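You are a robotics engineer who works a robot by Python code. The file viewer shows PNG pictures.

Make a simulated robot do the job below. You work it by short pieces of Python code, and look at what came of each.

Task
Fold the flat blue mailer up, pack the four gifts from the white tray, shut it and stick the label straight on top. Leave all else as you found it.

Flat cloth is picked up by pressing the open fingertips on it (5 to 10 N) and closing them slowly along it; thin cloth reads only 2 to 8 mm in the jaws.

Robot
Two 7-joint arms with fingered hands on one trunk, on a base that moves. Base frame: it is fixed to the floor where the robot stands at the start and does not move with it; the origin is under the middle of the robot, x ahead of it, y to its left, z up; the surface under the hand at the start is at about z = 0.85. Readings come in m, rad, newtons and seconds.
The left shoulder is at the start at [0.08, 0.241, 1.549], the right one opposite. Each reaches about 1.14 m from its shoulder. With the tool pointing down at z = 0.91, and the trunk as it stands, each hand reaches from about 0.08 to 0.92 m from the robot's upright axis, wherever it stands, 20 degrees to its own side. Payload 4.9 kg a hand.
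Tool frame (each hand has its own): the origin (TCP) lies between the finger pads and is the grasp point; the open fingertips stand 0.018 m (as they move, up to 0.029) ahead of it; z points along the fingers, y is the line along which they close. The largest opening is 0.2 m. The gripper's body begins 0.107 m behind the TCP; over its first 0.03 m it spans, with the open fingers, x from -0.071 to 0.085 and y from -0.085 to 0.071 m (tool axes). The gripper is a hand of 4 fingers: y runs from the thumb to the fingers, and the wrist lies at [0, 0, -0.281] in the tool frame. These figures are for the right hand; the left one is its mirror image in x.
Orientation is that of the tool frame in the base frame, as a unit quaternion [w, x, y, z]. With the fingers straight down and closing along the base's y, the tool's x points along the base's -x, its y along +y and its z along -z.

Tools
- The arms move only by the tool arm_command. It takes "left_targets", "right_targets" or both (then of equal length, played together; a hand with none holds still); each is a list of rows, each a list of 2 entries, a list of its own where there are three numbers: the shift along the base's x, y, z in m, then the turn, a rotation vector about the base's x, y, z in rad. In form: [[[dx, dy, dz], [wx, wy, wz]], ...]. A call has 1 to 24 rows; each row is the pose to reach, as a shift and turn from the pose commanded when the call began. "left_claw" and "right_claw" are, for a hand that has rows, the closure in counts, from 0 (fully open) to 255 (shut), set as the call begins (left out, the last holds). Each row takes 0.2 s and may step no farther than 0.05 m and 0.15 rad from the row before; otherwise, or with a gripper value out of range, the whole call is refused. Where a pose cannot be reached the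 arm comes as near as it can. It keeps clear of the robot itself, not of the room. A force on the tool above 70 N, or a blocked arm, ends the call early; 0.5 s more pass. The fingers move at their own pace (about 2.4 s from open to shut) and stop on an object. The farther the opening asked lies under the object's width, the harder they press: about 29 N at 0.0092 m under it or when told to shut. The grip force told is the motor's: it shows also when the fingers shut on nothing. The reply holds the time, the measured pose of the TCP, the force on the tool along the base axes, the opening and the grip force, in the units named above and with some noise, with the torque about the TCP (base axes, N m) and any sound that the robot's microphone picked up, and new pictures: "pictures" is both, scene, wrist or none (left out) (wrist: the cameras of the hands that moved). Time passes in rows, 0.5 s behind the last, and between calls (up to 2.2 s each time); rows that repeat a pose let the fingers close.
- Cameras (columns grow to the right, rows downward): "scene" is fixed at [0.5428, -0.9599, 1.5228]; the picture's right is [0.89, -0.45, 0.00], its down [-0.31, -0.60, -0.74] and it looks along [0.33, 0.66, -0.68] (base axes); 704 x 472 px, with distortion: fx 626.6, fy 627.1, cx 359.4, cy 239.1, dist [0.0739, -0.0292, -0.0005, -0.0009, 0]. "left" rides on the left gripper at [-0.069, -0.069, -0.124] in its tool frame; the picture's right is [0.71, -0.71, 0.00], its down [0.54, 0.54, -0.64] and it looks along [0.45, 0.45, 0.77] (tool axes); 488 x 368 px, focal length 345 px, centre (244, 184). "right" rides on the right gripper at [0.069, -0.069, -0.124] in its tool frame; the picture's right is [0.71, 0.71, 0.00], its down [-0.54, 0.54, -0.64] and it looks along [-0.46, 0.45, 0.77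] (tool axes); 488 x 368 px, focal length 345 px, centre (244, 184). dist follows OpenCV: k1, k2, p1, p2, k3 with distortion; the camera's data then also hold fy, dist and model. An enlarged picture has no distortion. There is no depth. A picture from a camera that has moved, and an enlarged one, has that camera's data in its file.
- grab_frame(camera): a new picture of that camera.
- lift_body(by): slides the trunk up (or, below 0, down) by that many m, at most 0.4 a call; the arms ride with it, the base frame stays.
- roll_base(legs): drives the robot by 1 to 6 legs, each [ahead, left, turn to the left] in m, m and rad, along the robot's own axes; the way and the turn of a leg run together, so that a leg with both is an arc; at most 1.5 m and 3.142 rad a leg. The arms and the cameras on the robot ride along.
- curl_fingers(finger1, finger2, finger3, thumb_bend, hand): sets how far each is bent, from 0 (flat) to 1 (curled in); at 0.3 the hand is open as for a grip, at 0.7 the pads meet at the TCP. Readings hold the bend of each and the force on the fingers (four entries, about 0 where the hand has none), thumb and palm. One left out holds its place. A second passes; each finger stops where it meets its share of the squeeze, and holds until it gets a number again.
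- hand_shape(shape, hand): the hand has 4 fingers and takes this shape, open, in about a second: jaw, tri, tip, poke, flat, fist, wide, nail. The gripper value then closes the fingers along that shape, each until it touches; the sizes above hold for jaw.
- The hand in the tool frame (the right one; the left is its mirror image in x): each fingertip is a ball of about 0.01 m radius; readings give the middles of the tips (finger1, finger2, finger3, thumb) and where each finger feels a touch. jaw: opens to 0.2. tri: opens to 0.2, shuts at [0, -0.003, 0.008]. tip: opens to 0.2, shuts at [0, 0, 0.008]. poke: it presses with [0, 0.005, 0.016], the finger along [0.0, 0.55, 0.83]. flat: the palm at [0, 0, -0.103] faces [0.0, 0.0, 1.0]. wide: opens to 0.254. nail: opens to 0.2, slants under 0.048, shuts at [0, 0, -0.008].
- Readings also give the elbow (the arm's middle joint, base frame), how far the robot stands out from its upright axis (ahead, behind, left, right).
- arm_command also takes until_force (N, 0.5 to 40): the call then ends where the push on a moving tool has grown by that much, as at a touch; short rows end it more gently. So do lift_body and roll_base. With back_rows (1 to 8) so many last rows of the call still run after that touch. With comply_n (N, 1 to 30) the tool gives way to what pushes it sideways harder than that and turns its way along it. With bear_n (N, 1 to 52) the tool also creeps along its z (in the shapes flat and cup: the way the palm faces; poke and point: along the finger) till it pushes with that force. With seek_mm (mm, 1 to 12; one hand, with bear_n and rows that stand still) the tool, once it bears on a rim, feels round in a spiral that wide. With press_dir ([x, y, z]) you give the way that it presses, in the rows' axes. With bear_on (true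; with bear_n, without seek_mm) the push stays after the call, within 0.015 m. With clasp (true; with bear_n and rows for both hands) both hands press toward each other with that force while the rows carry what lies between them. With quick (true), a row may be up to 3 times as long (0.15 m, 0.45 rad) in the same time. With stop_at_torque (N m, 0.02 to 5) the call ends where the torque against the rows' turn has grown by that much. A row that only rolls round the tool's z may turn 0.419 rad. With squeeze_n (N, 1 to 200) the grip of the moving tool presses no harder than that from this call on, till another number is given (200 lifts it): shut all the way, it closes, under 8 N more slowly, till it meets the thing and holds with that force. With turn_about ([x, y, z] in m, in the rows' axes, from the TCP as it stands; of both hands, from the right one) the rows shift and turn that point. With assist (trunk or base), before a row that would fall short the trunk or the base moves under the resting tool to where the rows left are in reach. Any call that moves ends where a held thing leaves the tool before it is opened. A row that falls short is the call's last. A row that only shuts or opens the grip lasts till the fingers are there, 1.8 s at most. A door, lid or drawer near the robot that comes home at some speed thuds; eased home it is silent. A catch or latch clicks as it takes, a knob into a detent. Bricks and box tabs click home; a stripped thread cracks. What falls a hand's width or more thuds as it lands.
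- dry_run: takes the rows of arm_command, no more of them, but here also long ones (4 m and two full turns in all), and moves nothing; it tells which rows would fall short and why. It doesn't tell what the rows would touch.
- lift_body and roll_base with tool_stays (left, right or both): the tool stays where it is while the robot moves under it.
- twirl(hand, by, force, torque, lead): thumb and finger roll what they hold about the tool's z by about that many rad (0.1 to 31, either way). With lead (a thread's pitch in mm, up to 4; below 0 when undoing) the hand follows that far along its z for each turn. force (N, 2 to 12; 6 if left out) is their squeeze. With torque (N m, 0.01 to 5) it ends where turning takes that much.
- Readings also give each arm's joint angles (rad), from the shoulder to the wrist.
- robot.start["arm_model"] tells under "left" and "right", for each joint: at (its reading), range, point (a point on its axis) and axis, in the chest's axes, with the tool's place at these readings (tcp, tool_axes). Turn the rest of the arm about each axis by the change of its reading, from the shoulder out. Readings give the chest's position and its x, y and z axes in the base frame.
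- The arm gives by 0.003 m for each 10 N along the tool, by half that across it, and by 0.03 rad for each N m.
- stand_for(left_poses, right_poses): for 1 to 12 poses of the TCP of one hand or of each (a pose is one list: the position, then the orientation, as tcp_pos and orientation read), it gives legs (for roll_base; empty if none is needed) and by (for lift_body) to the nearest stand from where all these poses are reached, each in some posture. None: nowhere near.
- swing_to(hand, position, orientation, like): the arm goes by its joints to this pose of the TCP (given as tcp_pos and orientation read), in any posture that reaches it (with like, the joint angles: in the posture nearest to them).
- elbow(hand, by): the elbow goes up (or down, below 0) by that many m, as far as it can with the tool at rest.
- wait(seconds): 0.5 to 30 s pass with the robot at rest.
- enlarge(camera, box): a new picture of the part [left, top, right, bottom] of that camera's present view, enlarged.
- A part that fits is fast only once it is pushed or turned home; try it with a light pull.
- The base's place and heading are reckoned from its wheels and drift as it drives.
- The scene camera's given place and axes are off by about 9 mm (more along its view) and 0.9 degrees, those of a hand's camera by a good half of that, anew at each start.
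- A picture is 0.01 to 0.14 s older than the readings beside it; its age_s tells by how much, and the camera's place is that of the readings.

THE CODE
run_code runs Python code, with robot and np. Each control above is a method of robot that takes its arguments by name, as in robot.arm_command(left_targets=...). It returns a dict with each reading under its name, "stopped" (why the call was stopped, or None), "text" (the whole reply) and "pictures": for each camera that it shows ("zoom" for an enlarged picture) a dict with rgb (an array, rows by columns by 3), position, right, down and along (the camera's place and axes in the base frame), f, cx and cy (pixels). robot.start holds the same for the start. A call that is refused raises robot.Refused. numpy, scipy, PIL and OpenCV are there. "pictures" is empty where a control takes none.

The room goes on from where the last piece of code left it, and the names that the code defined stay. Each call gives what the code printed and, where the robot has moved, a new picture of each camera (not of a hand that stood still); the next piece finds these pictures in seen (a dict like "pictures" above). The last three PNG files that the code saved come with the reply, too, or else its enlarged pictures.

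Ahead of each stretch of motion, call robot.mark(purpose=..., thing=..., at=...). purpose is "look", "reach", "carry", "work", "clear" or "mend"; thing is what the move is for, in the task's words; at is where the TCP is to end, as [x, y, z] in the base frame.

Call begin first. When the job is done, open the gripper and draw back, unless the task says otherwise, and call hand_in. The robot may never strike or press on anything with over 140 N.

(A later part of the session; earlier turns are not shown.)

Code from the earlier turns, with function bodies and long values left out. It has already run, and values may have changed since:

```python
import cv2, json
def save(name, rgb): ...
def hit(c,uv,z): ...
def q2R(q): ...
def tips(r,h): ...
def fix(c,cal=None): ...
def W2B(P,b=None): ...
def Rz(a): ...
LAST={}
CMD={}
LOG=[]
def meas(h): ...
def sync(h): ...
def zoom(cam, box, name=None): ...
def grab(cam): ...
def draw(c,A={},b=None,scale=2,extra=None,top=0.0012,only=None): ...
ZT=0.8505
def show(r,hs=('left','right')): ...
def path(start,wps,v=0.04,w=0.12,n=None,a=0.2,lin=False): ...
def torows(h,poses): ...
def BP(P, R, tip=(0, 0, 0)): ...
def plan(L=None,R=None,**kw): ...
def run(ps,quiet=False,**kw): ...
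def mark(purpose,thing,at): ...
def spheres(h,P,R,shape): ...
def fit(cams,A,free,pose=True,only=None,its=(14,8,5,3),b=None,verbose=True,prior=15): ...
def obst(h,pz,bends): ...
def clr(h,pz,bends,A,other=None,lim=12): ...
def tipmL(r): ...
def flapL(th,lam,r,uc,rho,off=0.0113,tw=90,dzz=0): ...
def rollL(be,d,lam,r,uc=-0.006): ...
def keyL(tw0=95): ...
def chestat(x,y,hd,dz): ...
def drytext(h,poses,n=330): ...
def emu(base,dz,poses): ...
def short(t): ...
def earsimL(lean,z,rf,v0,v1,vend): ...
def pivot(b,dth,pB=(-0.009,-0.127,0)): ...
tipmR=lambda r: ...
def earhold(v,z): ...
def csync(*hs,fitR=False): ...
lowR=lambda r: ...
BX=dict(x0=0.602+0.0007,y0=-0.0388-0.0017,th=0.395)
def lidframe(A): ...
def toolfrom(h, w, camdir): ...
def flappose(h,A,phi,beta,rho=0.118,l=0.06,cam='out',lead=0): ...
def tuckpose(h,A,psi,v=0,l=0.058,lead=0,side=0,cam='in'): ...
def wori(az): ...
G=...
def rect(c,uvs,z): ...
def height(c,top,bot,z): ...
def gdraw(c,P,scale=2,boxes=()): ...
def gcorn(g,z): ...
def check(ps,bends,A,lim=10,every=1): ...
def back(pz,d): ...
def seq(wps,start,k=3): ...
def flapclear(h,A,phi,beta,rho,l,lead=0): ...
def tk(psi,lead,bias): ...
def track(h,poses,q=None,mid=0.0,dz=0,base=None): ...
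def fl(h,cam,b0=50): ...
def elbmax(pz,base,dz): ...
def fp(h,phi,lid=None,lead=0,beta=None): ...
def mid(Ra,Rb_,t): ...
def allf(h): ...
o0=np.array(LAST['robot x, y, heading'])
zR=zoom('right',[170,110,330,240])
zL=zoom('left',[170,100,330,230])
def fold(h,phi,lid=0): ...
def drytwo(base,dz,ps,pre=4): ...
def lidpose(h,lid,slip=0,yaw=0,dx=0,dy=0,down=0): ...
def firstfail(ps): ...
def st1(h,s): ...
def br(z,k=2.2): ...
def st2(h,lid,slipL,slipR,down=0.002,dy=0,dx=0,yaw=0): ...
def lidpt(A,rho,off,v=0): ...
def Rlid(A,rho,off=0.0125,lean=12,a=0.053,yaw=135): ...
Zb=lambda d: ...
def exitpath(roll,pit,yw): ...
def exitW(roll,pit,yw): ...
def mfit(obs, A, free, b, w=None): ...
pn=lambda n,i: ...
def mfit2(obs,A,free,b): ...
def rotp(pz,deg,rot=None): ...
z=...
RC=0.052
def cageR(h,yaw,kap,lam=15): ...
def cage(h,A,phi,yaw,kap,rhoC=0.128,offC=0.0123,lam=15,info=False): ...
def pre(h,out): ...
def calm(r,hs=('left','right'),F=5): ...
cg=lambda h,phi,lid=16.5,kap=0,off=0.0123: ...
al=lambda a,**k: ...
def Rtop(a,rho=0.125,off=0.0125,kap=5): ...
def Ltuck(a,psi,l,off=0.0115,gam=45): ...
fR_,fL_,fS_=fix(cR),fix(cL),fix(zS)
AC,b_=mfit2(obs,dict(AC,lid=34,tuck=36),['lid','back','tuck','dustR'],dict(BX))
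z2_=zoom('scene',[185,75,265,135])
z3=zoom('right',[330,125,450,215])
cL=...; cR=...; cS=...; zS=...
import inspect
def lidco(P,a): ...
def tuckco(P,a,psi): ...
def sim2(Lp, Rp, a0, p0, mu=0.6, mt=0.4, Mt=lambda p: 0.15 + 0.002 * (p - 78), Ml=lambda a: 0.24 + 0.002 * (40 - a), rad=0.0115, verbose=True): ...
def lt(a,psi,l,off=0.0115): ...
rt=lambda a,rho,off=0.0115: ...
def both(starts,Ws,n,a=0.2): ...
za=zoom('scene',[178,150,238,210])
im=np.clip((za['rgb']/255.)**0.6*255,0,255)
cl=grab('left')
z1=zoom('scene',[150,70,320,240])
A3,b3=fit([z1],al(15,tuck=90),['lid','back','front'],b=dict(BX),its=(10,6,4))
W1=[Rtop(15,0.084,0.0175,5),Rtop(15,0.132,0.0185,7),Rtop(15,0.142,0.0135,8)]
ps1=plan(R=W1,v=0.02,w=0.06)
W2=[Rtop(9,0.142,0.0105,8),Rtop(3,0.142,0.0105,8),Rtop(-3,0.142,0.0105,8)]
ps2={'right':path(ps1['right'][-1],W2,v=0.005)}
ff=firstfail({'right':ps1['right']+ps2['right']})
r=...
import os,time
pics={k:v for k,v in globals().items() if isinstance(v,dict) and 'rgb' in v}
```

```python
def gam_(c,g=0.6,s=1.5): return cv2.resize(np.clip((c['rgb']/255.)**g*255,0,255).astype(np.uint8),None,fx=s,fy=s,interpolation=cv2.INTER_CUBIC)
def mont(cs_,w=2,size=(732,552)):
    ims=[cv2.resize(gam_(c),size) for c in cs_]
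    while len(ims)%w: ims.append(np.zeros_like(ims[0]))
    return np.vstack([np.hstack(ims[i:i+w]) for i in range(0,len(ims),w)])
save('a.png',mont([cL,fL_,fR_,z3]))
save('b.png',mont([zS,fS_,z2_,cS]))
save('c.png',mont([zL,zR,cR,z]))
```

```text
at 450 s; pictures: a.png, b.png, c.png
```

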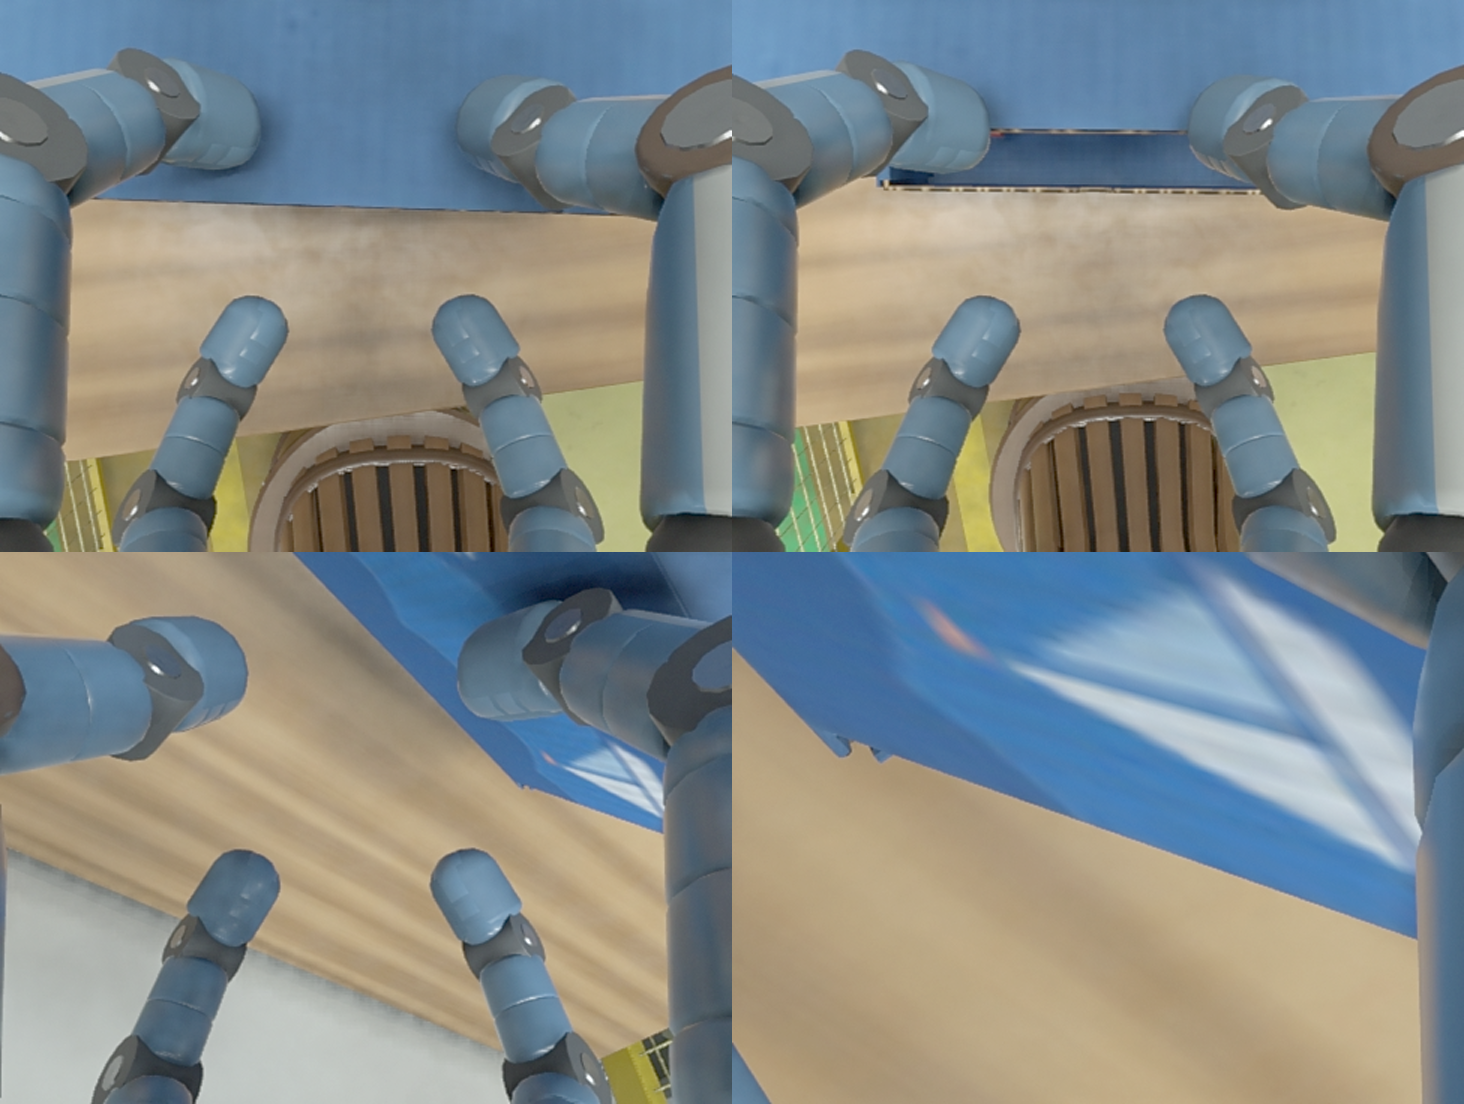

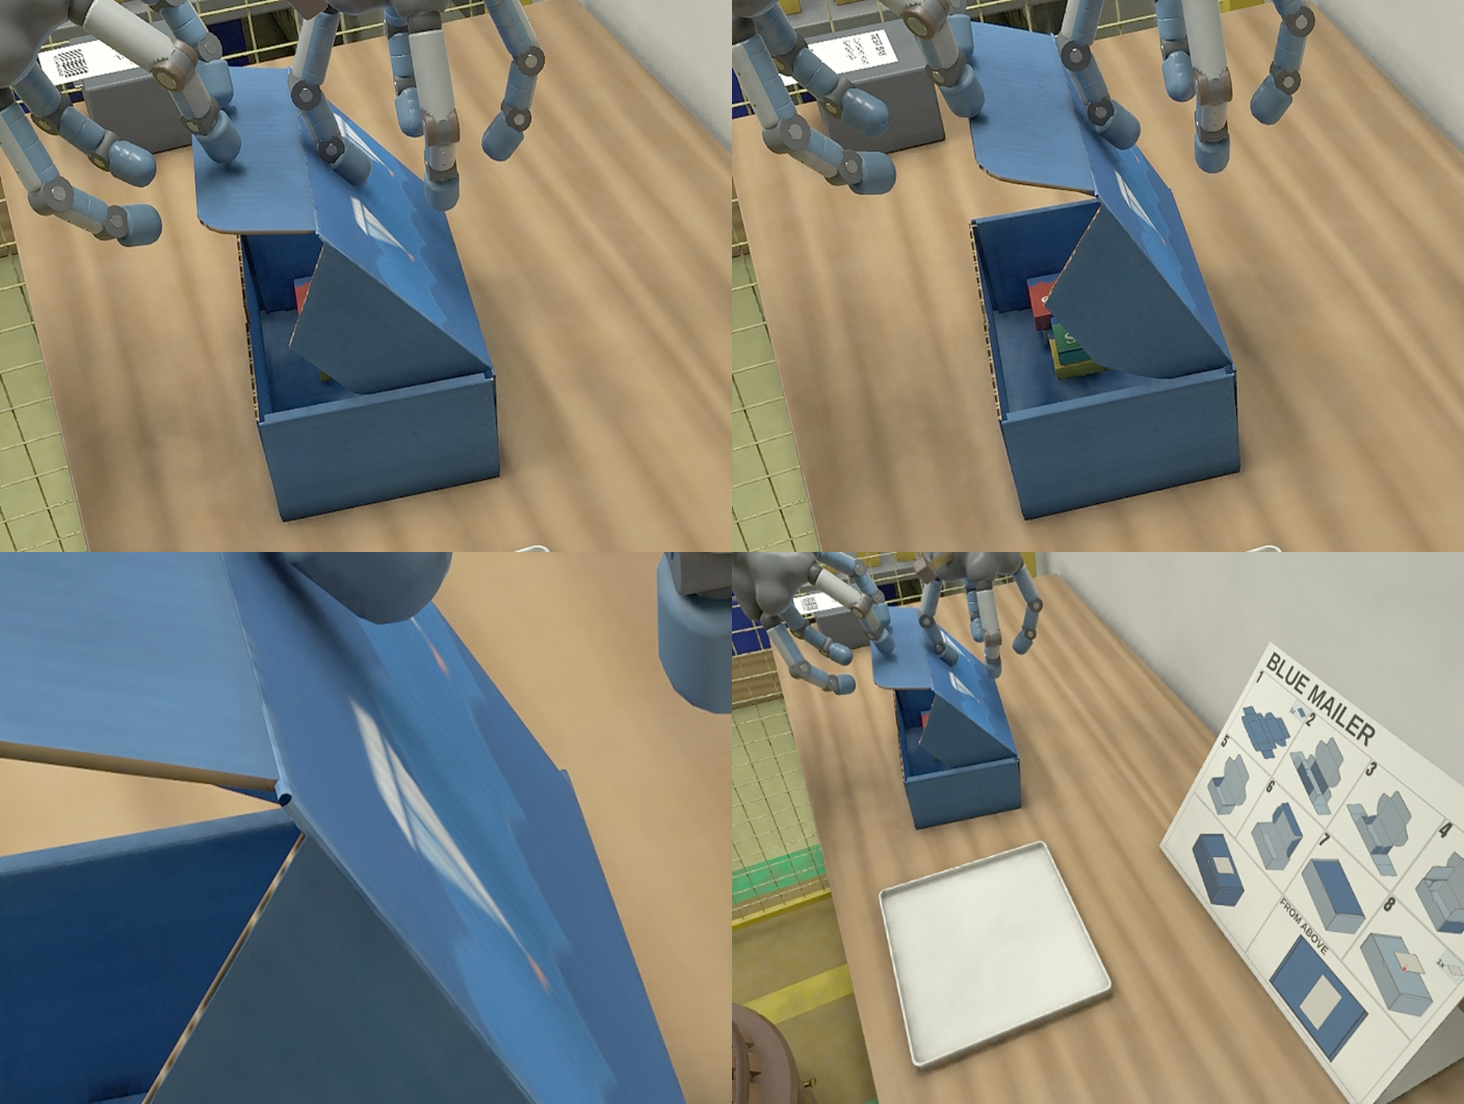

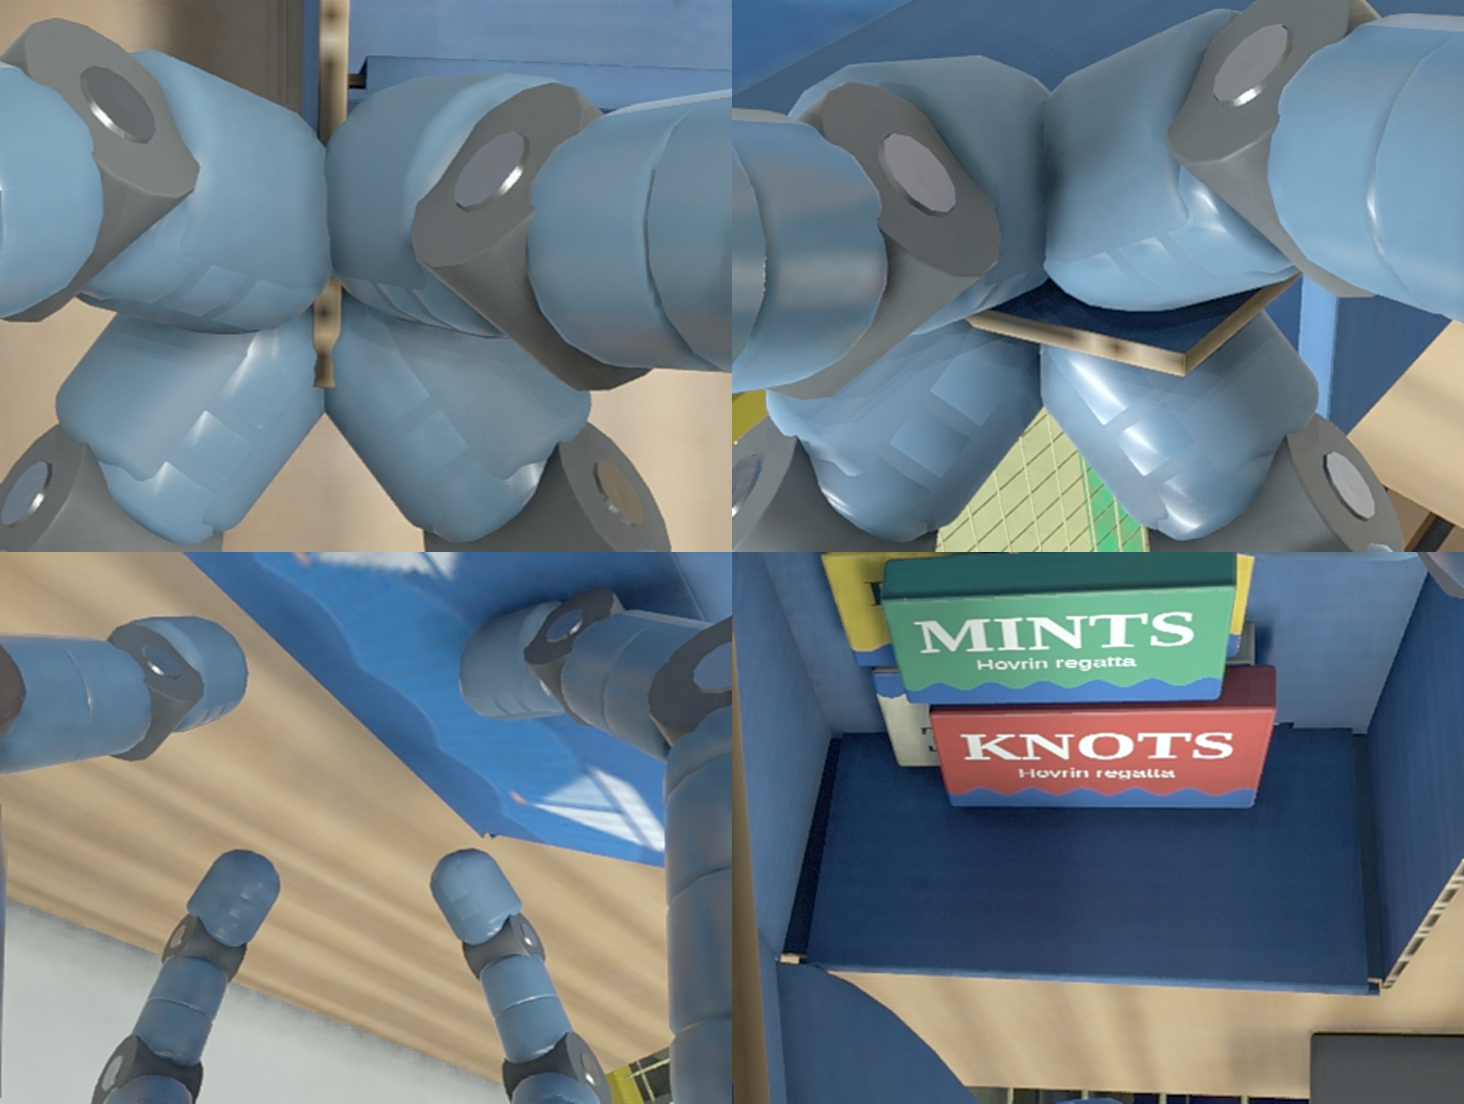

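```python
for k,v in pics.items(): print(k,{kk:vv for kk,vv in v.items() if kk not in('rgb','position','right','down','along','f','cx','cy','dist','fy')})
for i,x in enumerate(LOG):
    if np.linalg.norm(np.array(x['right_tcp_pos'])+q2R(x['right_orientation'])@np.array([0.069,-0.069,-0.124])-z['position'])<0.004: print('z at',i,x['t'])
for i,x in enumerate(LOG[-45:]): print(len(LOG)-45+i,x['t'],np.round(x['right_tcp_pos'],3).tolist(),np.round(np.linalg.norm(x['right_force']),1),np.round(x['left_tcp_pos'],3).tolist(),np.round(np.linalg.norm(x['left_force']),1),(x['stopped'] or '')[:40])
save('a.png',gam_(z,0.6,2.5))
im=gam_(fS_,0.55,1)[170:360,200:400]; save('b.png',cv2.resize(im,None,fx=5,fy=5,interpolation=cv2.INTER_CUBIC))
```

```text
z {'age_s': 0.026, 'cam': 'right'}
cR {'age_s': 0.019, 'cam': 'right'}
c {'age_s': 0.022, 'cam': 'left'}
z2 {'age_s': 0.044, 'cam': 'scene'}
f2 {'age_s': 0.021, 'cam': 'right'}
cl {'age_s': 0.037, 'cam': 'left'}
cs {'model': 'radial', 'age_s': 0.046, 'cam': 'scene'}
cr {'age_s': 0.019, 'cam': 'right'}
cr0 {'age_s': 0.038, 'cam': 'right'}
zl {'age_s': 0.031, 'cam': 'left'}
fL_ {'age_s': 0.035, 'cam': 'left'}
cS {'model': 'radial', 'age_s': 0.043, 'cam': 'scene'}
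cL {'age_s': 0.023, 'cam': 'left'}
z1 {'age_s': 0.025, 'cam': 'scene'}
z3 {'age_s': 0.032, 'cam': 'right'}
zR {'age_s': 0.041, 'cam': 'right'}
zK {'age_s': 0.04, 'cam': 'scene'}
zM {'age_s': 0.04, 'cam': 'scene'}
fz2 {'age_s': 0.046, 'cam': 'scene'}
fR {'age_s': 0.029, 'cam': 'right'}
fK {'age_s': 0.04, 'cam': 'scene'}
fM {'age_s': 0.04, 'cam': 'scene'}
zR2 {'age_s': 0.021, 'cam': 'right'}
c1 {'age_s': 0.038, 'cam': 'right'}
zL {'age_s': 0.044, 'cam': 'left'}
zS {'age_s': 0.043, 'cam': 'scene'}
z2_ {'age_s': 0.023, 'cam': 'scene'}
fR_ {'age_s': 0.032, 'cam': 'right'}
fS_ {'age_s': 0.023, 'cam': 'scene'}
za {'age_s': 0.025, 'cam': 'scene'}
z at 177 415.4
148 349.8 [0.676, -0.05, 0.883] 0.8 [0.687, 0.214, 1.001] 0.9 stopped in row 4 (right hand): the force
149 355.4 [0.605, -0.331, 0.897] 1.0 [0.687, 0.212, 1.002] 0.9 
150 356.8 [0.61, -0.332, 0.888] 1.4 [0.687, 0.212, 1.002] 0.6 stopped in row 4 (right hand): the force
151 358.3 [0.621, -0.33, 0.888] 2.3 [0.687, 0.212, 1.002] 1.0 
152 359.5 [0.598, -0.409, 0.89] 0.5 [0.687, 0.211, 1.002] 0.5 
153 360.6 [0.607, -0.408, 0.874] 1.0 [0.687, 0.211, 1.002] 0.6 
154 362.5 [0.61, -0.327, 0.873] 1.6 [0.687, 0.212, 1.002] 0.5 
155 363.6 [0.613, -0.326, 0.874] 0.5 [0.687, 0.212, 1.002] 0.6 
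156 368.3 [0.679, 0.03, 0.895] 1.5 [0.688, 0.213, 1.002] 0.8 
157 369.7 [0.683, 0.031, 0.887] 1.4 [0.688, 0.213, 1.002] 1.6 stopped in row 4 (right hand): the force
158 373.6 [0.784, -0.03, 1.198] 0.8 [0.688, 0.212, 1.002] 0.5 
159 374.7 [0.784, -0.027, 1.155] 0.7 [0.688, 0.212, 1.002] 0.8 
160 376.8 [0.784, -0.027, 1.155] 1.2 [0.688, 0.212, 1.002] 0.2 
161 378.9 [0.747, -0.025, 1.141] 0.4 [0.688, 0.212, 1.002] 0.1 
162 381.1 [0.722, -0.023, 1.093] 3.5 [0.688, 0.213, 1.002] 1.1 
163 382.5 [0.724, -0.025, 1.113] 0.9 [0.688, 0.212, 1.002] 1.0 
164 384.3 [0.673, -0.011, 1.114] 0.4 [0.618, 0.223, 1.003] 0.9 
165 388.9 [0.805, -0.229, 1.097] 0.4 [0.824, 0.195, 1.097] 0.8 
166 390.1 [0.805, -0.191, 1.061] 1.0 [0.82, 0.164, 1.063] 1.1 
167 391.1 [0.805, -0.191, 1.061] 0.7 [0.82, 0.165, 1.062] 0.9 stopped in row 1 (left hand): the held t
168 392.1 [0.805, -0.192, 1.059] 3.1 [0.819, 0.164, 1.063] 2.6 
169 396.3 [0.747, -0.128, 1.069] 2.5 [0.757, 0.102, 1.071] 3.9 
170 399.1 [0.699, -0.098, 1.03] 14.4 [0.743, 0.124, 1.027] 3.2 
171 400.3 [0.687, -0.077, 1.011] 4.0 [0.739, 0.145, 0.993] 9.4 
172 401.4 [0.686, -0.085, 1.001] 6.4 [0.738, 0.139, 0.994] 4.6 
173 403.1 [0.637, -0.121, 1.01] 2.5 [0.729, 0.119, 0.993] 5.2 stopped in row 7 (right hand): the held 
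174 404.9 [0.616, -0.2, 1.063] 53.6 [0.721, 0.095, 0.993] 54.1 
175 407.5 [0.794, -0.036, 1.093] 2.9 [0.732, 0.126, 0.991] 0.3 stopped in row 10 (left hand): the held 
176 411.8 [0.783, -0.102, 1.051] 2.6 [0.734, 0.125, 0.992] 0.8 
177 415.4 [0.779, -0.145, 1.005] 0.9 [0.734, 0.125, 0.992] 1.1 
178 418.4 [0.733, -0.302, 1.106] 0.7 [0.756, 0.197, 1.044] 0.8 
179 421.6 [0.824, -0.228, 1.039] 0.9 [0.874, 0.109, 1.039] 0.7 
180 423.7 [0.821, -0.179, 1.037] 3.6 [0.86, 0.076, 1.037] 3.0 
181 427.4 [0.754, -0.165, 1.005] 2.6 [0.792, 0.085, 1.006] 1.5 
182 429.1 [0.779, -0.206, 1.046] 0.5 [0.786, 0.129, 1.071] 1.2 
183 431.4 [0.842, -0.051, 1.059] 1.1 [0.647, -0.019, 1.094] 1.6 
184 433.2 [0.813, -0.046, 1.036] 1.5 [0.634, -0.016, 1.063] 0.8 
185 437.0 [0.813, -0.046, 1.035] 0.5 [0.66, -0.017, 0.993] 3.2 
186 438.5 [0.864, -0.053, 0.994] 1.3 [0.66, -0.016, 0.993] 3.6 
187 441.0 [0.857, -0.052, 0.986] 5.9 [0.672, -0.022, 0.956] 5.3 
188 442.9 [0.851, -0.053, 0.975] 8.5 [0.667, -0.02, 0.937] 4.5 
189 445.4 [0.841, -0.047, 0.975] 2.4 [0.635, -0.011, 0.956] 0.5 stopped in row 7 (left hand): the arm wa
190 446.7 [0.84, -0.047, 0.976] 5.4 [0.635, -0.011, 0.956] 0.2 stopped in row 4 (right hand): the force
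191 448.2 [0.777, -0.039, 0.999] 0.7 [0.634, -0.011, 0.956] 0.5 
192 449.8 [0.778, -0.038, 0.994] 7.4 [0.635, -0.011, 0.956] 0.7 stopped in row 5 (right hand): the force
at 450 s; pictures: a.png, b.png
```

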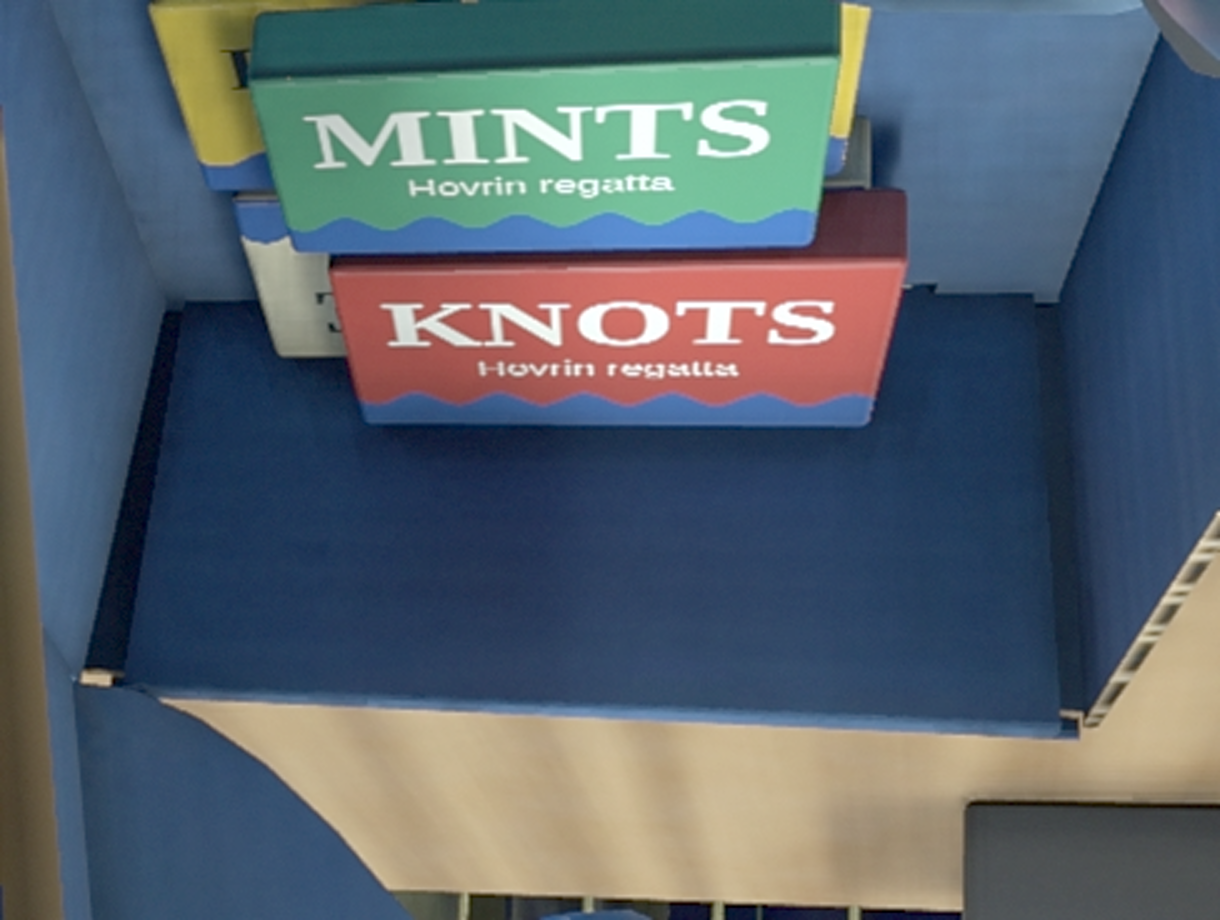

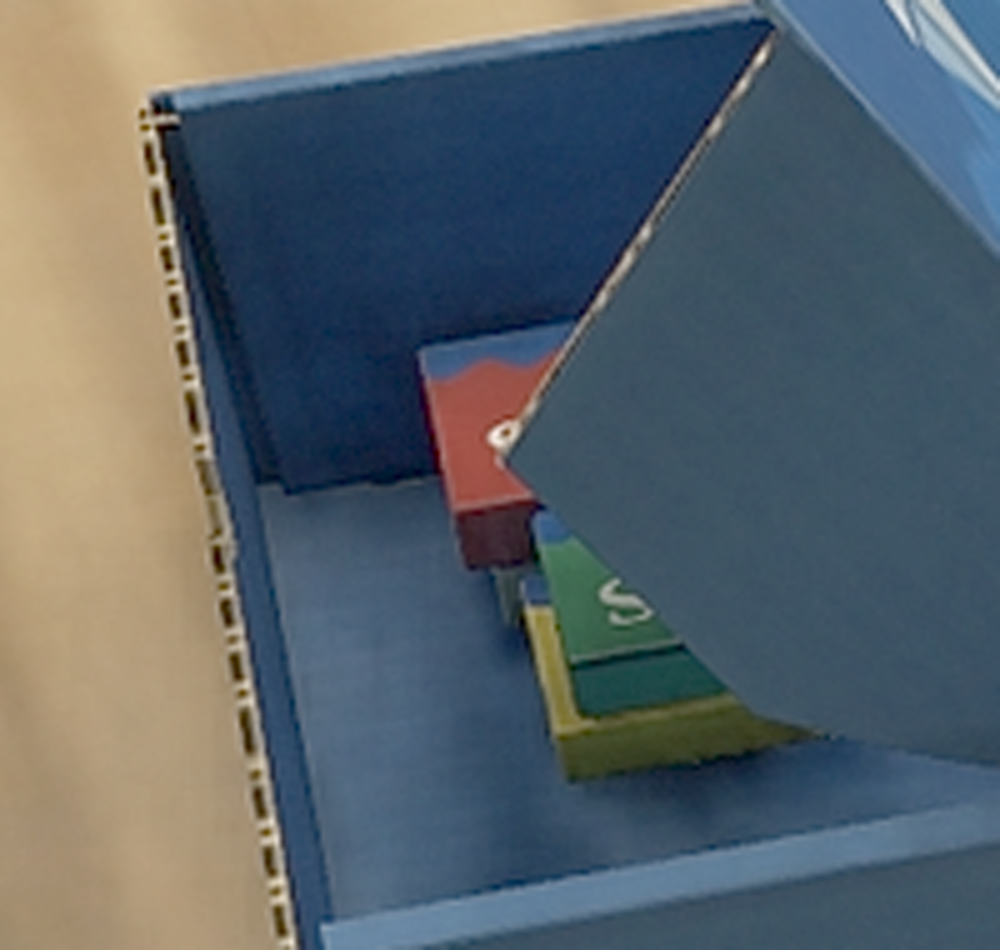

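```python
fz=fix(z)
U=lambda x,y:np.array([(x+0.5)/2.5-0.5,(y+0.5)/2.5-0.5])
# left inner wall: bottom corners and top corners
wb=[hit(fz,U(186,301),ZT+0.003),hit(fz,U(1033,294),ZT+0.003)]
wt=[hit(fz,U(125,678),ZT+0.082),hit(fz,U(1060,722),ZT+0.082)]
print('wall bottom',np.round(wb,4),np.linalg.norm(wb[0]-wb[1]),'top',np.round(wt,4),np.linalg.norm(wt[0]-wt[1]))
uu=(wb[0]-wb[1]); uu/=np.linalg.norm(uu); vv=np.cross([0,0,1],uu); o_=(wb[0]+wb[1])/2
co=lambda P:np.round(np.array([(P-o_)@uu,(P-o_)@vv+0.1225,P[2]-ZT])*1e3,1)
print('top',[co(p) for p in wt])
for nm,pts,hs in[('KNOTS',[(333,268),(906,260),(868,426),(364,423)],(0.025,0.03,0.035,0.04)),('MINTS',[(253,80),(839,55),(812,245),(296,252)],(0.025,0.03,0.035)),('FUDGE',[(235,200),(278,357)],(0.013,0.016,0.02)),('PENN',[(152,5),(210,191),(843,172),(870,7)],(0.013,0.016,0.02))]:
    for h_ in hs: print(nm,h_,[co(hit(fz,U(*p),ZT+h_)).tolist() for p in pts])
# scene picture
V=lambda x,y:np.array([(x+0.5)/5-0.5+200,(y+0.5)/5-0.5+170])
ws=hit(fS_,V(287,492),ZT+0.003); w2=hit(fS_,V(430,477),ZT+0.003); print(ws,w2, hit(fS_,V(178,113),ZT+0.082))
u2=np.array([np.cos(-0.156),np.sin(-0.156),0]); v2=np.cross([0,0,1],u2)
for h_ in(0.025,0.03,0.035,0.04):
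    print(h_,[np.round(np.array([(P-ws)@u2-0.0765,(P-ws)@v2+0.1225])*1e3,1).tolist() for P in(hit(fS_,V(419,351),ZT+h_),hit(fS_,V(455,511),ZT+h_))])
for nm,p,h_ in[('fudge bottom',(508,628),0.003),('penn bottom',(568,782),0.003),('penn top',(558,738),0.016),('knots bottom',(467,570),0.016)]:
    P=hit(fS_,V(*p),ZT+h_); print(nm,np.round(np.array([(P-ws)@u2-0.0765,(P-ws)@v2+0.1225])*1e3,1))
```

```text
wall bottom [[0.8558 0.0718 0.8535]
 [0.7053 0.0961 0.8535]] 0.15244457456954721 top [[0.8585 0.0711 0.9325]
 [0.7024 0.0983 0.9325]] 0.15843688278616588
top [array([ 79. , 122.2,  82. ]), array([-79.4, 124.2,  82. ])]
KNOTS 0.025 [[39.7, 72.9, 25.0], [-49.3, 72.6, 25.0], [-50.1, 130.7, 25.0], [40.5, 131.1, 25.0]]
KNOTS 0.03 [[38.3, 64.3, 30.0], [-48.2, 64.0, 30.0], [-49.0, 120.5, 30.0], [39.0, 120.9, 30.0]]
KNOTS 0.035 [[36.9, 55.7, 35.0], [-47.2, 55.5, 35.0], [-47.9, 110.3, 35.0], [37.6, 110.7, 35.0]]
KNOTS 0.04 [[35.4, 47.1, 40.0], [-46.2, 46.9, 40.0], [-46.9, 100.2, 40.0], [36.1, 100.5, 40.0]]
MINTS 0.025 [[45.1, 19.6, 25.0], [-34.3, 18.9, 25.0], [-35.1, 67.7, 25.0], [45.2, 67.5, 25.0]]
MINTS 0.03 [[43.5, 12.5, 30.0], [-33.7, 11.8, 30.0], [-34.5, 59.3, 30.0], [43.6, 59.1, 30.0]]
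MINTS 0.035 [[42.0, 5.4, 35.0], [-33.1, 4.7, 35.0], [-33.8, 50.9, 35.0], [42.1, 50.7, 35.0]]
FUDGE 0.013 [[57.1, 70.5, 13.0], [57.7, 126.9, 13.0]]
FUDGE 0.016 [[56.1, 65.7, 16.0], [56.6, 121.2, 16.0]]
FUDGE 0.02 [[54.6, 59.3, 20.0], [55.2, 113.7, 20.0]]
PENN 0.013 [[61.0, 17.2, 13.0], [60.9, 67.5, 13.0], [-39.4, 66.3, 13.0], [-38.8, 25.1, 13.0]]
PENN 0.016 [[59.9, 13.2, 16.0], [59.8, 62.8, 16.0], [-38.9, 61.5, 16.0], [-38.4, 21.0, 16.0]]
PENN 0.02 [[58.4, 7.9, 20.0], [58.3, 56.5, 20.0], [-38.4, 55.2, 20.0], [-37.8, 15.6, 20.0]]
[0.6932 0.1031 0.8535] [0.7178 0.0959 0.8535] [0.69   0.1046 0.9325]
0.025 [[-48.1, 126.7], [-48.4, 71.6]]
0.03 [[-48.2, 118.4], [-48.4, 63.7]]
0.035 [[-48.3, 110.0], [-48.5, 55.8]]
0.04 [[-48.4, 101.7], [-48.6, 47.8]]
fudge bottom [-43.7  65.5]
penn bottom [-39.9  15.1]
penn top [-40.1   9.7]
knots bottom [-48.5  66.2]
at 450 s; pictures: none, as the robot has not moved
```

```python
zd=zoom('scene',[45,15,150,90],'a.png')
zref=zoom('scene',[178,150,238,210])
```

```text
at 450 s; pictures: a.png
```

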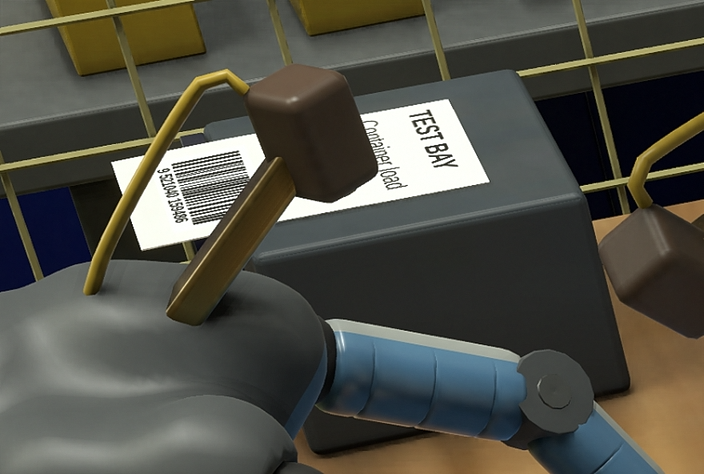

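```python
fd=fix(zd)
for h_ in(0.935,0.94,0.945,0.95):
    Q=[hit(fd,np.array(p,float),h_) for p in[(112,161),(141,250),(490,182),(449,99)]]; print(h_,np.round(Q,4)[:,:2].tolist(),[round(np.linalg.norm(Q[i]-Q[(i+1)%4])*1e3,1) for i in range(4)])
print(hit(fd,np.array([313,455.]),ZT),hit(fd,np.array([630,391.]),ZT))
sync('left'); sync('right'); csync('left','right')
def Llab(P,gam,az=0):
    g_=np.radians(gam); w=Rz(az)@np.array([-np.cos(g_),0,np.sin(g_)]); u_=Rz(az)@np.array([np.sin(g_),0,np.cos(g_)])
    return np.array(P,float),toolfrom('left',w,u_)
for gam in(0,10,20):
    pre=Llab([0.50,0.47,0.955],gam,0); gr=Llab([0.57,0.47,0.942],gam,0)
    WL=[(CMD['left'][0]+[-0.03,0.07,0.04],mid(CMD['left'][1],pre[1],0.1)),([0.53,0.30,1.0],mid(CMD['left'][1],pre[1],0.55)),pre]
    ps=plan(L=WL+[gr],v=0.045)
    print(gam,len(ps['left']),firstfail(ps),'elbmax',round(elbmax(pre,o0,0),3))
print(robot.dry_run(left_targets=torows('left',ps['left']))['text'][-900:])
```

```text
0.935 [[0.58, 0.4932], [0.5783, 0.4174], [0.6907, 0.4172], [0.6923, 0.4921]] [np.float64(75.8), np.float64(112.5), np.float64(75.0), np.float64(112.3)]
0.94 [[0.5797, 0.4808], [0.578, 0.4056], [0.6895, 0.4054], [0.691, 0.4797]] [np.float64(75.2), np.float64(111.5), np.float64(74.3), np.float64(111.3)]
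0.945 [[0.5794, 0.4684], [0.5777, 0.3938], [0.6882, 0.3936], [0.6898, 0.4673]] [np.float64(74.5), np.float64(110.5), np.float64(73.7), np.float64(110.3)]
0.95 [[0.5791, 0.4559], [0.5774, 0.3821], [0.687, 0.3819], [0.6885, 0.4549]] [np.float64(73.9), np.float64(109.6), np.float64(73.0), np.float64(109.4)]
[0.6111 0.4223 0.8505] [0.7193 0.419  0.8505]
0 20 {} elbmax 0.615
10 20 {} elbmax 0.636
20 20 {} elbmax 0.652
every row is in reach
left fingertips at the last pose, as now bent (base frame): [[0.59, 0.506, 0.973], [0.565, 0.506, 0.905], [0.565, 0.433, 0.905], [0.59, 0.433, 0.974]]
at 450 s; pictures: scene
```

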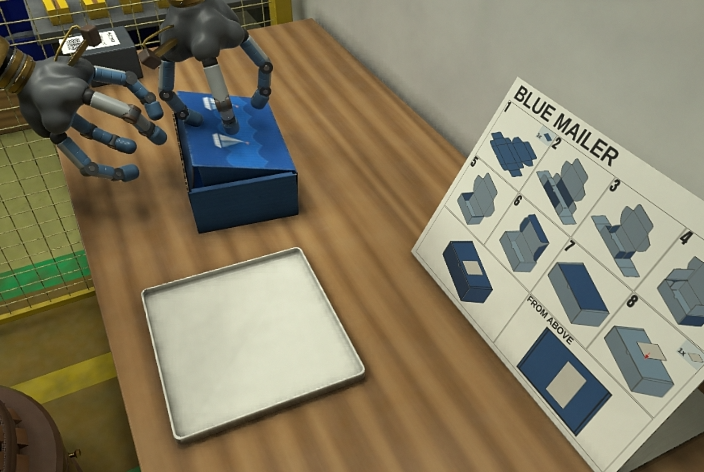

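```python
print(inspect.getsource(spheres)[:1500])
A15=al(15,tuck=90)
RW=0.254*(1-40/255)/2+0.01; print(RW)
Rv=cageR('right',90,0,0); Tt=np.array([[RW,0,.008],[0,RW,.008],[-RW,0,.008],[0,-RW,.008]]); iL=(Tt@Rv.T)[:,1].argmax(); print(iL)
hitp=BP(np.array([0.028,-0.141,0.055]),Rv,Tt[iL]-[0,0,0.003])
st=(hitp[0]-[0,0.10,0],hitp[1])
PR,RR=meas('right')
lift={'right':path(CMD['right'],[(PR+[0,0,0.012],CMD['right'][1])],n=2)}
WR=[(PR+[0.01,-0.06,0.035],mid(RR,st[1],0.2)),(np.array([st[0][0],-0.30,1.0]),mid(RR,st[1],0.8)),st]
pre=Llab([0.51,0.462,0.945],5,np.radians(4))
WL=[(CMD['left'][0]+[-0.02,0.08,0.025],mid(CMD['left'][1],pre[1],0.1)),([0.535,0.29,0.985],mid(CMD['left'][1],pre[1],0.6)),pre]
pl_=path(CMD['left'],WL,v=0.043); pr_=path(lift['right'][-1],WR,n=len(pl_))
ps={'left':pl_,'right':pr_}
print(len(pl_),np.round(st[0],3),firstfail({'left':[CMD['left']]*2+pl_,'right':lift['right']+pr_}))
for i in range(len(pl_)):
    bR=max(0.26,0.53-0.045*(i+2))
    o=clr('right',pr_[i],[bR]*4,A15,other=('left',pl_[i],[0.53]*4),lim=25)+['L:'+s for s in clr('left',pl_[i],[0.53]*4,A15,lim=25)]
    print(i,o)
print(clr('right',hitp,[0.26]*4,A15,lim=15))
X,rad,N=spheres('right',*hitp,[0.26]*4); print([(n,(W2B(x)*1e3).round().tolist(),r_) for n,x,r_ in zip(N,X,rad) if n.startswith('f2')])
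```

```text
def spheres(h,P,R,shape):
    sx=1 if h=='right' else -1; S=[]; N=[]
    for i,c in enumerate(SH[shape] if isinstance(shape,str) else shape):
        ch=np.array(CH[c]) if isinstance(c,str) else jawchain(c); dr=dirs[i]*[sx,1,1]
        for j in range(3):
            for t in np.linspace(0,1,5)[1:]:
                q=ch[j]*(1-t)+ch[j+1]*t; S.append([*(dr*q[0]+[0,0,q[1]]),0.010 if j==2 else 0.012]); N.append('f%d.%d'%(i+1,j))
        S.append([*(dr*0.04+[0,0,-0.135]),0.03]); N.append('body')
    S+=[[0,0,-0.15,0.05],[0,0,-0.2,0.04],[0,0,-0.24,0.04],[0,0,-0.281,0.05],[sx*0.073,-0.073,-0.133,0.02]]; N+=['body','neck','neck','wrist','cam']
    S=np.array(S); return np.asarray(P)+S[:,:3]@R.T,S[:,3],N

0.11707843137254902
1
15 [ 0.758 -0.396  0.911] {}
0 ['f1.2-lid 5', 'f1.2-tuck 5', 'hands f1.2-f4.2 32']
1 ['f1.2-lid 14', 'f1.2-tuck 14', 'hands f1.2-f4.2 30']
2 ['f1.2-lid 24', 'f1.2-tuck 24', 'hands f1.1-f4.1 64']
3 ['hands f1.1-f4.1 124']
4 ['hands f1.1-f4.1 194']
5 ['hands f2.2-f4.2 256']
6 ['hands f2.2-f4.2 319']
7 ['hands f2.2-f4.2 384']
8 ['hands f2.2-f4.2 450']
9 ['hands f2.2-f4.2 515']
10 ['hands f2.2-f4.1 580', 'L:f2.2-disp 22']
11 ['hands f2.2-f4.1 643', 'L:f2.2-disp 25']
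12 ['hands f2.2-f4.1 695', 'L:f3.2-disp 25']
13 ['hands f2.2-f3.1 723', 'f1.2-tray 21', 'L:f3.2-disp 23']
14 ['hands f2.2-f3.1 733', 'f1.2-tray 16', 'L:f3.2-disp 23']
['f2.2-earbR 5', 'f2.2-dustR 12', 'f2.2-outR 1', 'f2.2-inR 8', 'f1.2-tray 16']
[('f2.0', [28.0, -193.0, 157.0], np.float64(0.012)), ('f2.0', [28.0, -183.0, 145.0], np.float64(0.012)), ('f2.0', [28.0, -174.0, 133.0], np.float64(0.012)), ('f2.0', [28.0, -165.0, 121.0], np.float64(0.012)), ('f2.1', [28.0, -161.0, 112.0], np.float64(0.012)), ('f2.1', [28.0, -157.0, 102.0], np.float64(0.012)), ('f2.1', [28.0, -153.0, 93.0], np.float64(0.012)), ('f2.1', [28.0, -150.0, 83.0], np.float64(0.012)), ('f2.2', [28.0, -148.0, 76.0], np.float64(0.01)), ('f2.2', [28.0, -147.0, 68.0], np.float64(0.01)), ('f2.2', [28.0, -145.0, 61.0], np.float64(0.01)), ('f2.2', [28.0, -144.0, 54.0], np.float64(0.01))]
at 450 s; pictures: scene
```

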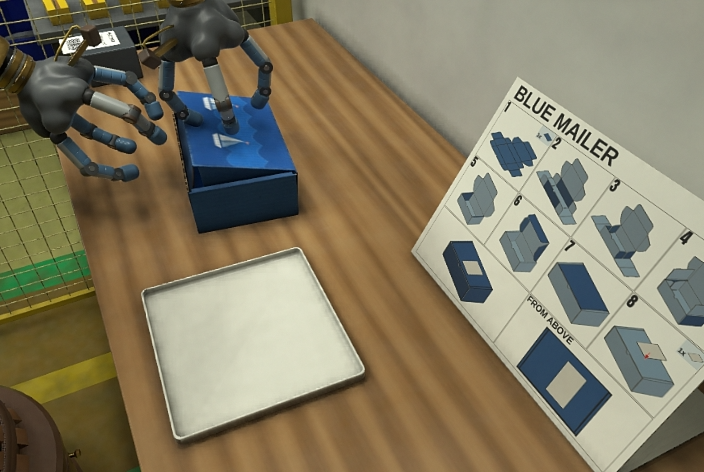

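```python
lift={'right':path(CMD['right'],[(PR+[0,0,0.018],CMD['right'][1])],n=2)}
WR=[(PR+[0.01,-0.06,0.042],mid(RR,st[1],0.2)),(np.array([st[0][0],-0.31,1.0]),mid(RR,st[1],0.8)),st]
WL=[(CMD['left'][0]+[0.0,0.09,0.02],mid(CMD['left'][1],pre[1],0.05)),([0.54,0.29,0.985],mid(CMD['left'][1],pre[1],0.55)),pre]
pl_=path(CMD['left'],WL,v=0.04); pr_=path(lift['right'][-1],WR,n=len(pl_))
ff=firstfail({'left':[CMD['left']]*2+pl_,'right':lift['right']+pr_}); print(len(pl_),ff)
for i in range(len(pl_)):
    o=[s for s in clr('right',pr_[i],[max(0.26,0.53-0.045*(i+2))]*4,A15,lim=15)+['L:'+s for s in clr('left',pl_[i],[0.53]*4,A15,lim=15)] if int(s.split()[-1])<15]
    if o: print(i,o)
if not ff:
    mark('mend','gifts that block the dust flap of the blue mailer',st[0])
    r=run(lift,quiet=True)
    if calm(r):
        r=run({'left':pl_,'right':pr_},right_claw=40)
    else: show(r)
    zn=zoom('scene',[178,150,238,210])
    save('a.png',np.hstack([zref['rgb'][:,100:450],zn['rgb'][:,100:450]]))
```

```text
16 {}
0 ['f1.2-lid 11', 'f1.2-tuck 11']
t 454.4 stopped None | sound: []
  left tcpB [-349.2  445.6   93.8] F_B [-0.4  0.3  0. ] w 0.0834 bend [0.53, 0.53, 0.53, 0.53] ff [0.1, 0.0, 0.0, 0.0, 0.1, 0.0]
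    tipsB [[-347.8, 483.3, 128.5], [-351.9, 481.4, 57.0], [-335.5, 411.0, 57.5], [-329.7, 413.3, 129.8]] q [-0.48, -0.78, 0.53, 1.66, 0.51, 0.49, 2.3] elb [-0.0935, 0.4165, 1.2267]
  right tcpB [  44.4 -358.4   60.7] F_B [-0.4 -0.4  0. ] w 0.2141 bend [0.26, 0.26, 0.26, 0.25] ff [0.0, 0.1, 0.0, 0.0, 0.0, 0.1]
    tipsB [[-71.4, -359.2, 56.0], [44.1, -241.5, 55.2], [161.1, -358.8, 57.5], [43.8, -474.4, 57.9]] q [0.62, 1.21, -1.94, 1.03, -1.74, 1.07, 2.15] elb [0.4021, -0.4942, 1.3964]
    left off by [ 0.1  0.6 -0.7] mm 0.004 rad
    right off by [-1.2 -1.9  0.7] mm 0.012 rad
at 454 s; pictures: scene, right, left, a.png
```

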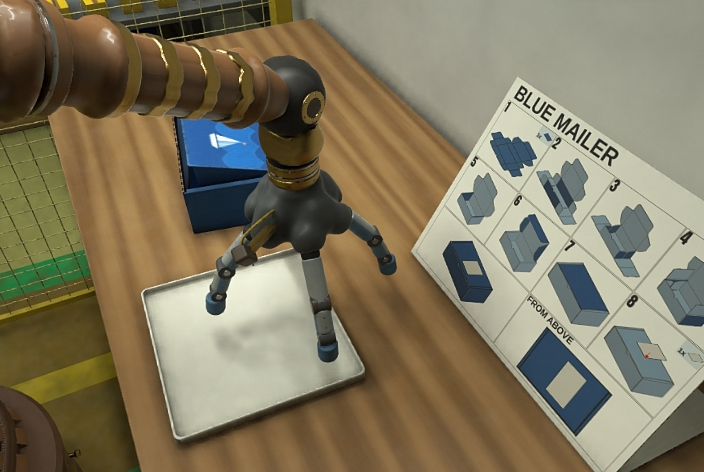

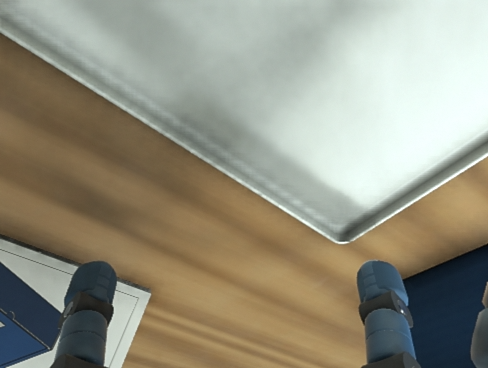

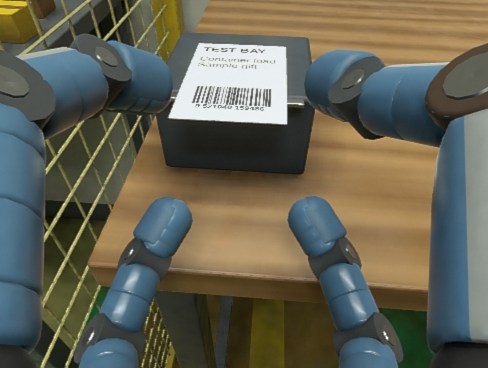

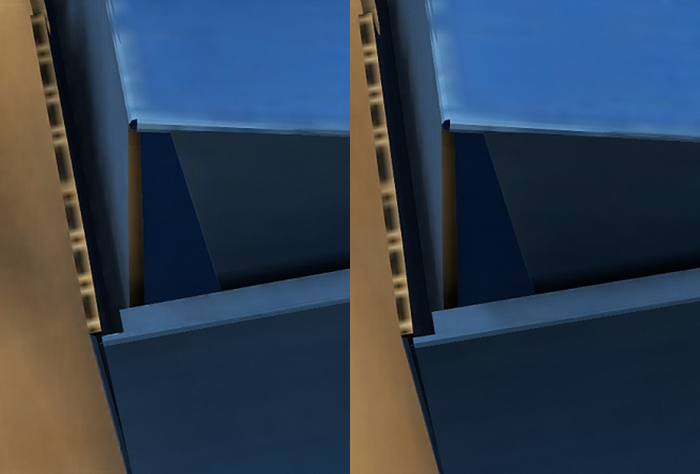

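```python
cr=grab('right'); z1=zoom('scene',[150,90,320,240])
A3,b3=fit([z1,cr],al(15,tuck=90),[],b=dict(BX,x0=0.770),its=(14,10,6,4),only=['outR','front'])
save('a.png',draw(z1,A3,b3,scale=1.5)); save('b.png',draw(cr,A3,b3,scale=1.5))
print(LOG[-2]['text'][:900])
```

```text
fit {'x0': 0.7716, 'y0': -0.0381, 'th': -0.2074} {} n 51 med 0.49 mm
t: 450.7
left_tcp_pos: [0.6343, -0.0123, 0.9558]
left_orientation: [0.34, -0.275, 0.882, -0.176]
left_force: [-0.7, -0.7, -0.1]
left_moment: [-0.02, 0.04, 0.01]
left_grip_width: 0.0834
left_gripper_force: 0.0
left_shape: wide
left_bend: [0.53, 0.53, 0.53, 0.53]
left_finger forces: [0.0, 0.0, 0.1, 0.0, 0.0, 0.1]
left_fingertips: [[-0.0507, 0.0005, 0.0074], [0.0005, 0.0506, 0.0092], [0.0513, -0.0007, 0.0081], [-0.0005, -0.0515, 0.008]]
left_joint angles: [0.405, -0.272, -0.703, 1.951, -0.347, -0.967, 2.588]
left_elbow: [0.0515, 0.1803, 1.1291]
right_tcp_pos: [0.7767, -0.0369, 1.0117]
right_orientation: [0.076, 0.087, 0.993, -0.008]
right_force: [-0.3, -0.4, 0.5]
right_moment: [0.01, 0.02, 0.03]
right_grip_width: 0.0849
right_gripper_force: 0.1
right_shape: wide
right_bend: [0.52, 0.53, 0.54, 0.53]
right_finger forces: [0.1, 0.0, 0.1, 0.1, 0.1, 0.0]
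right_fingertips: [[0.053, 0.0, 0.0084],
at 454 s; pictures: a.png, b.png
```

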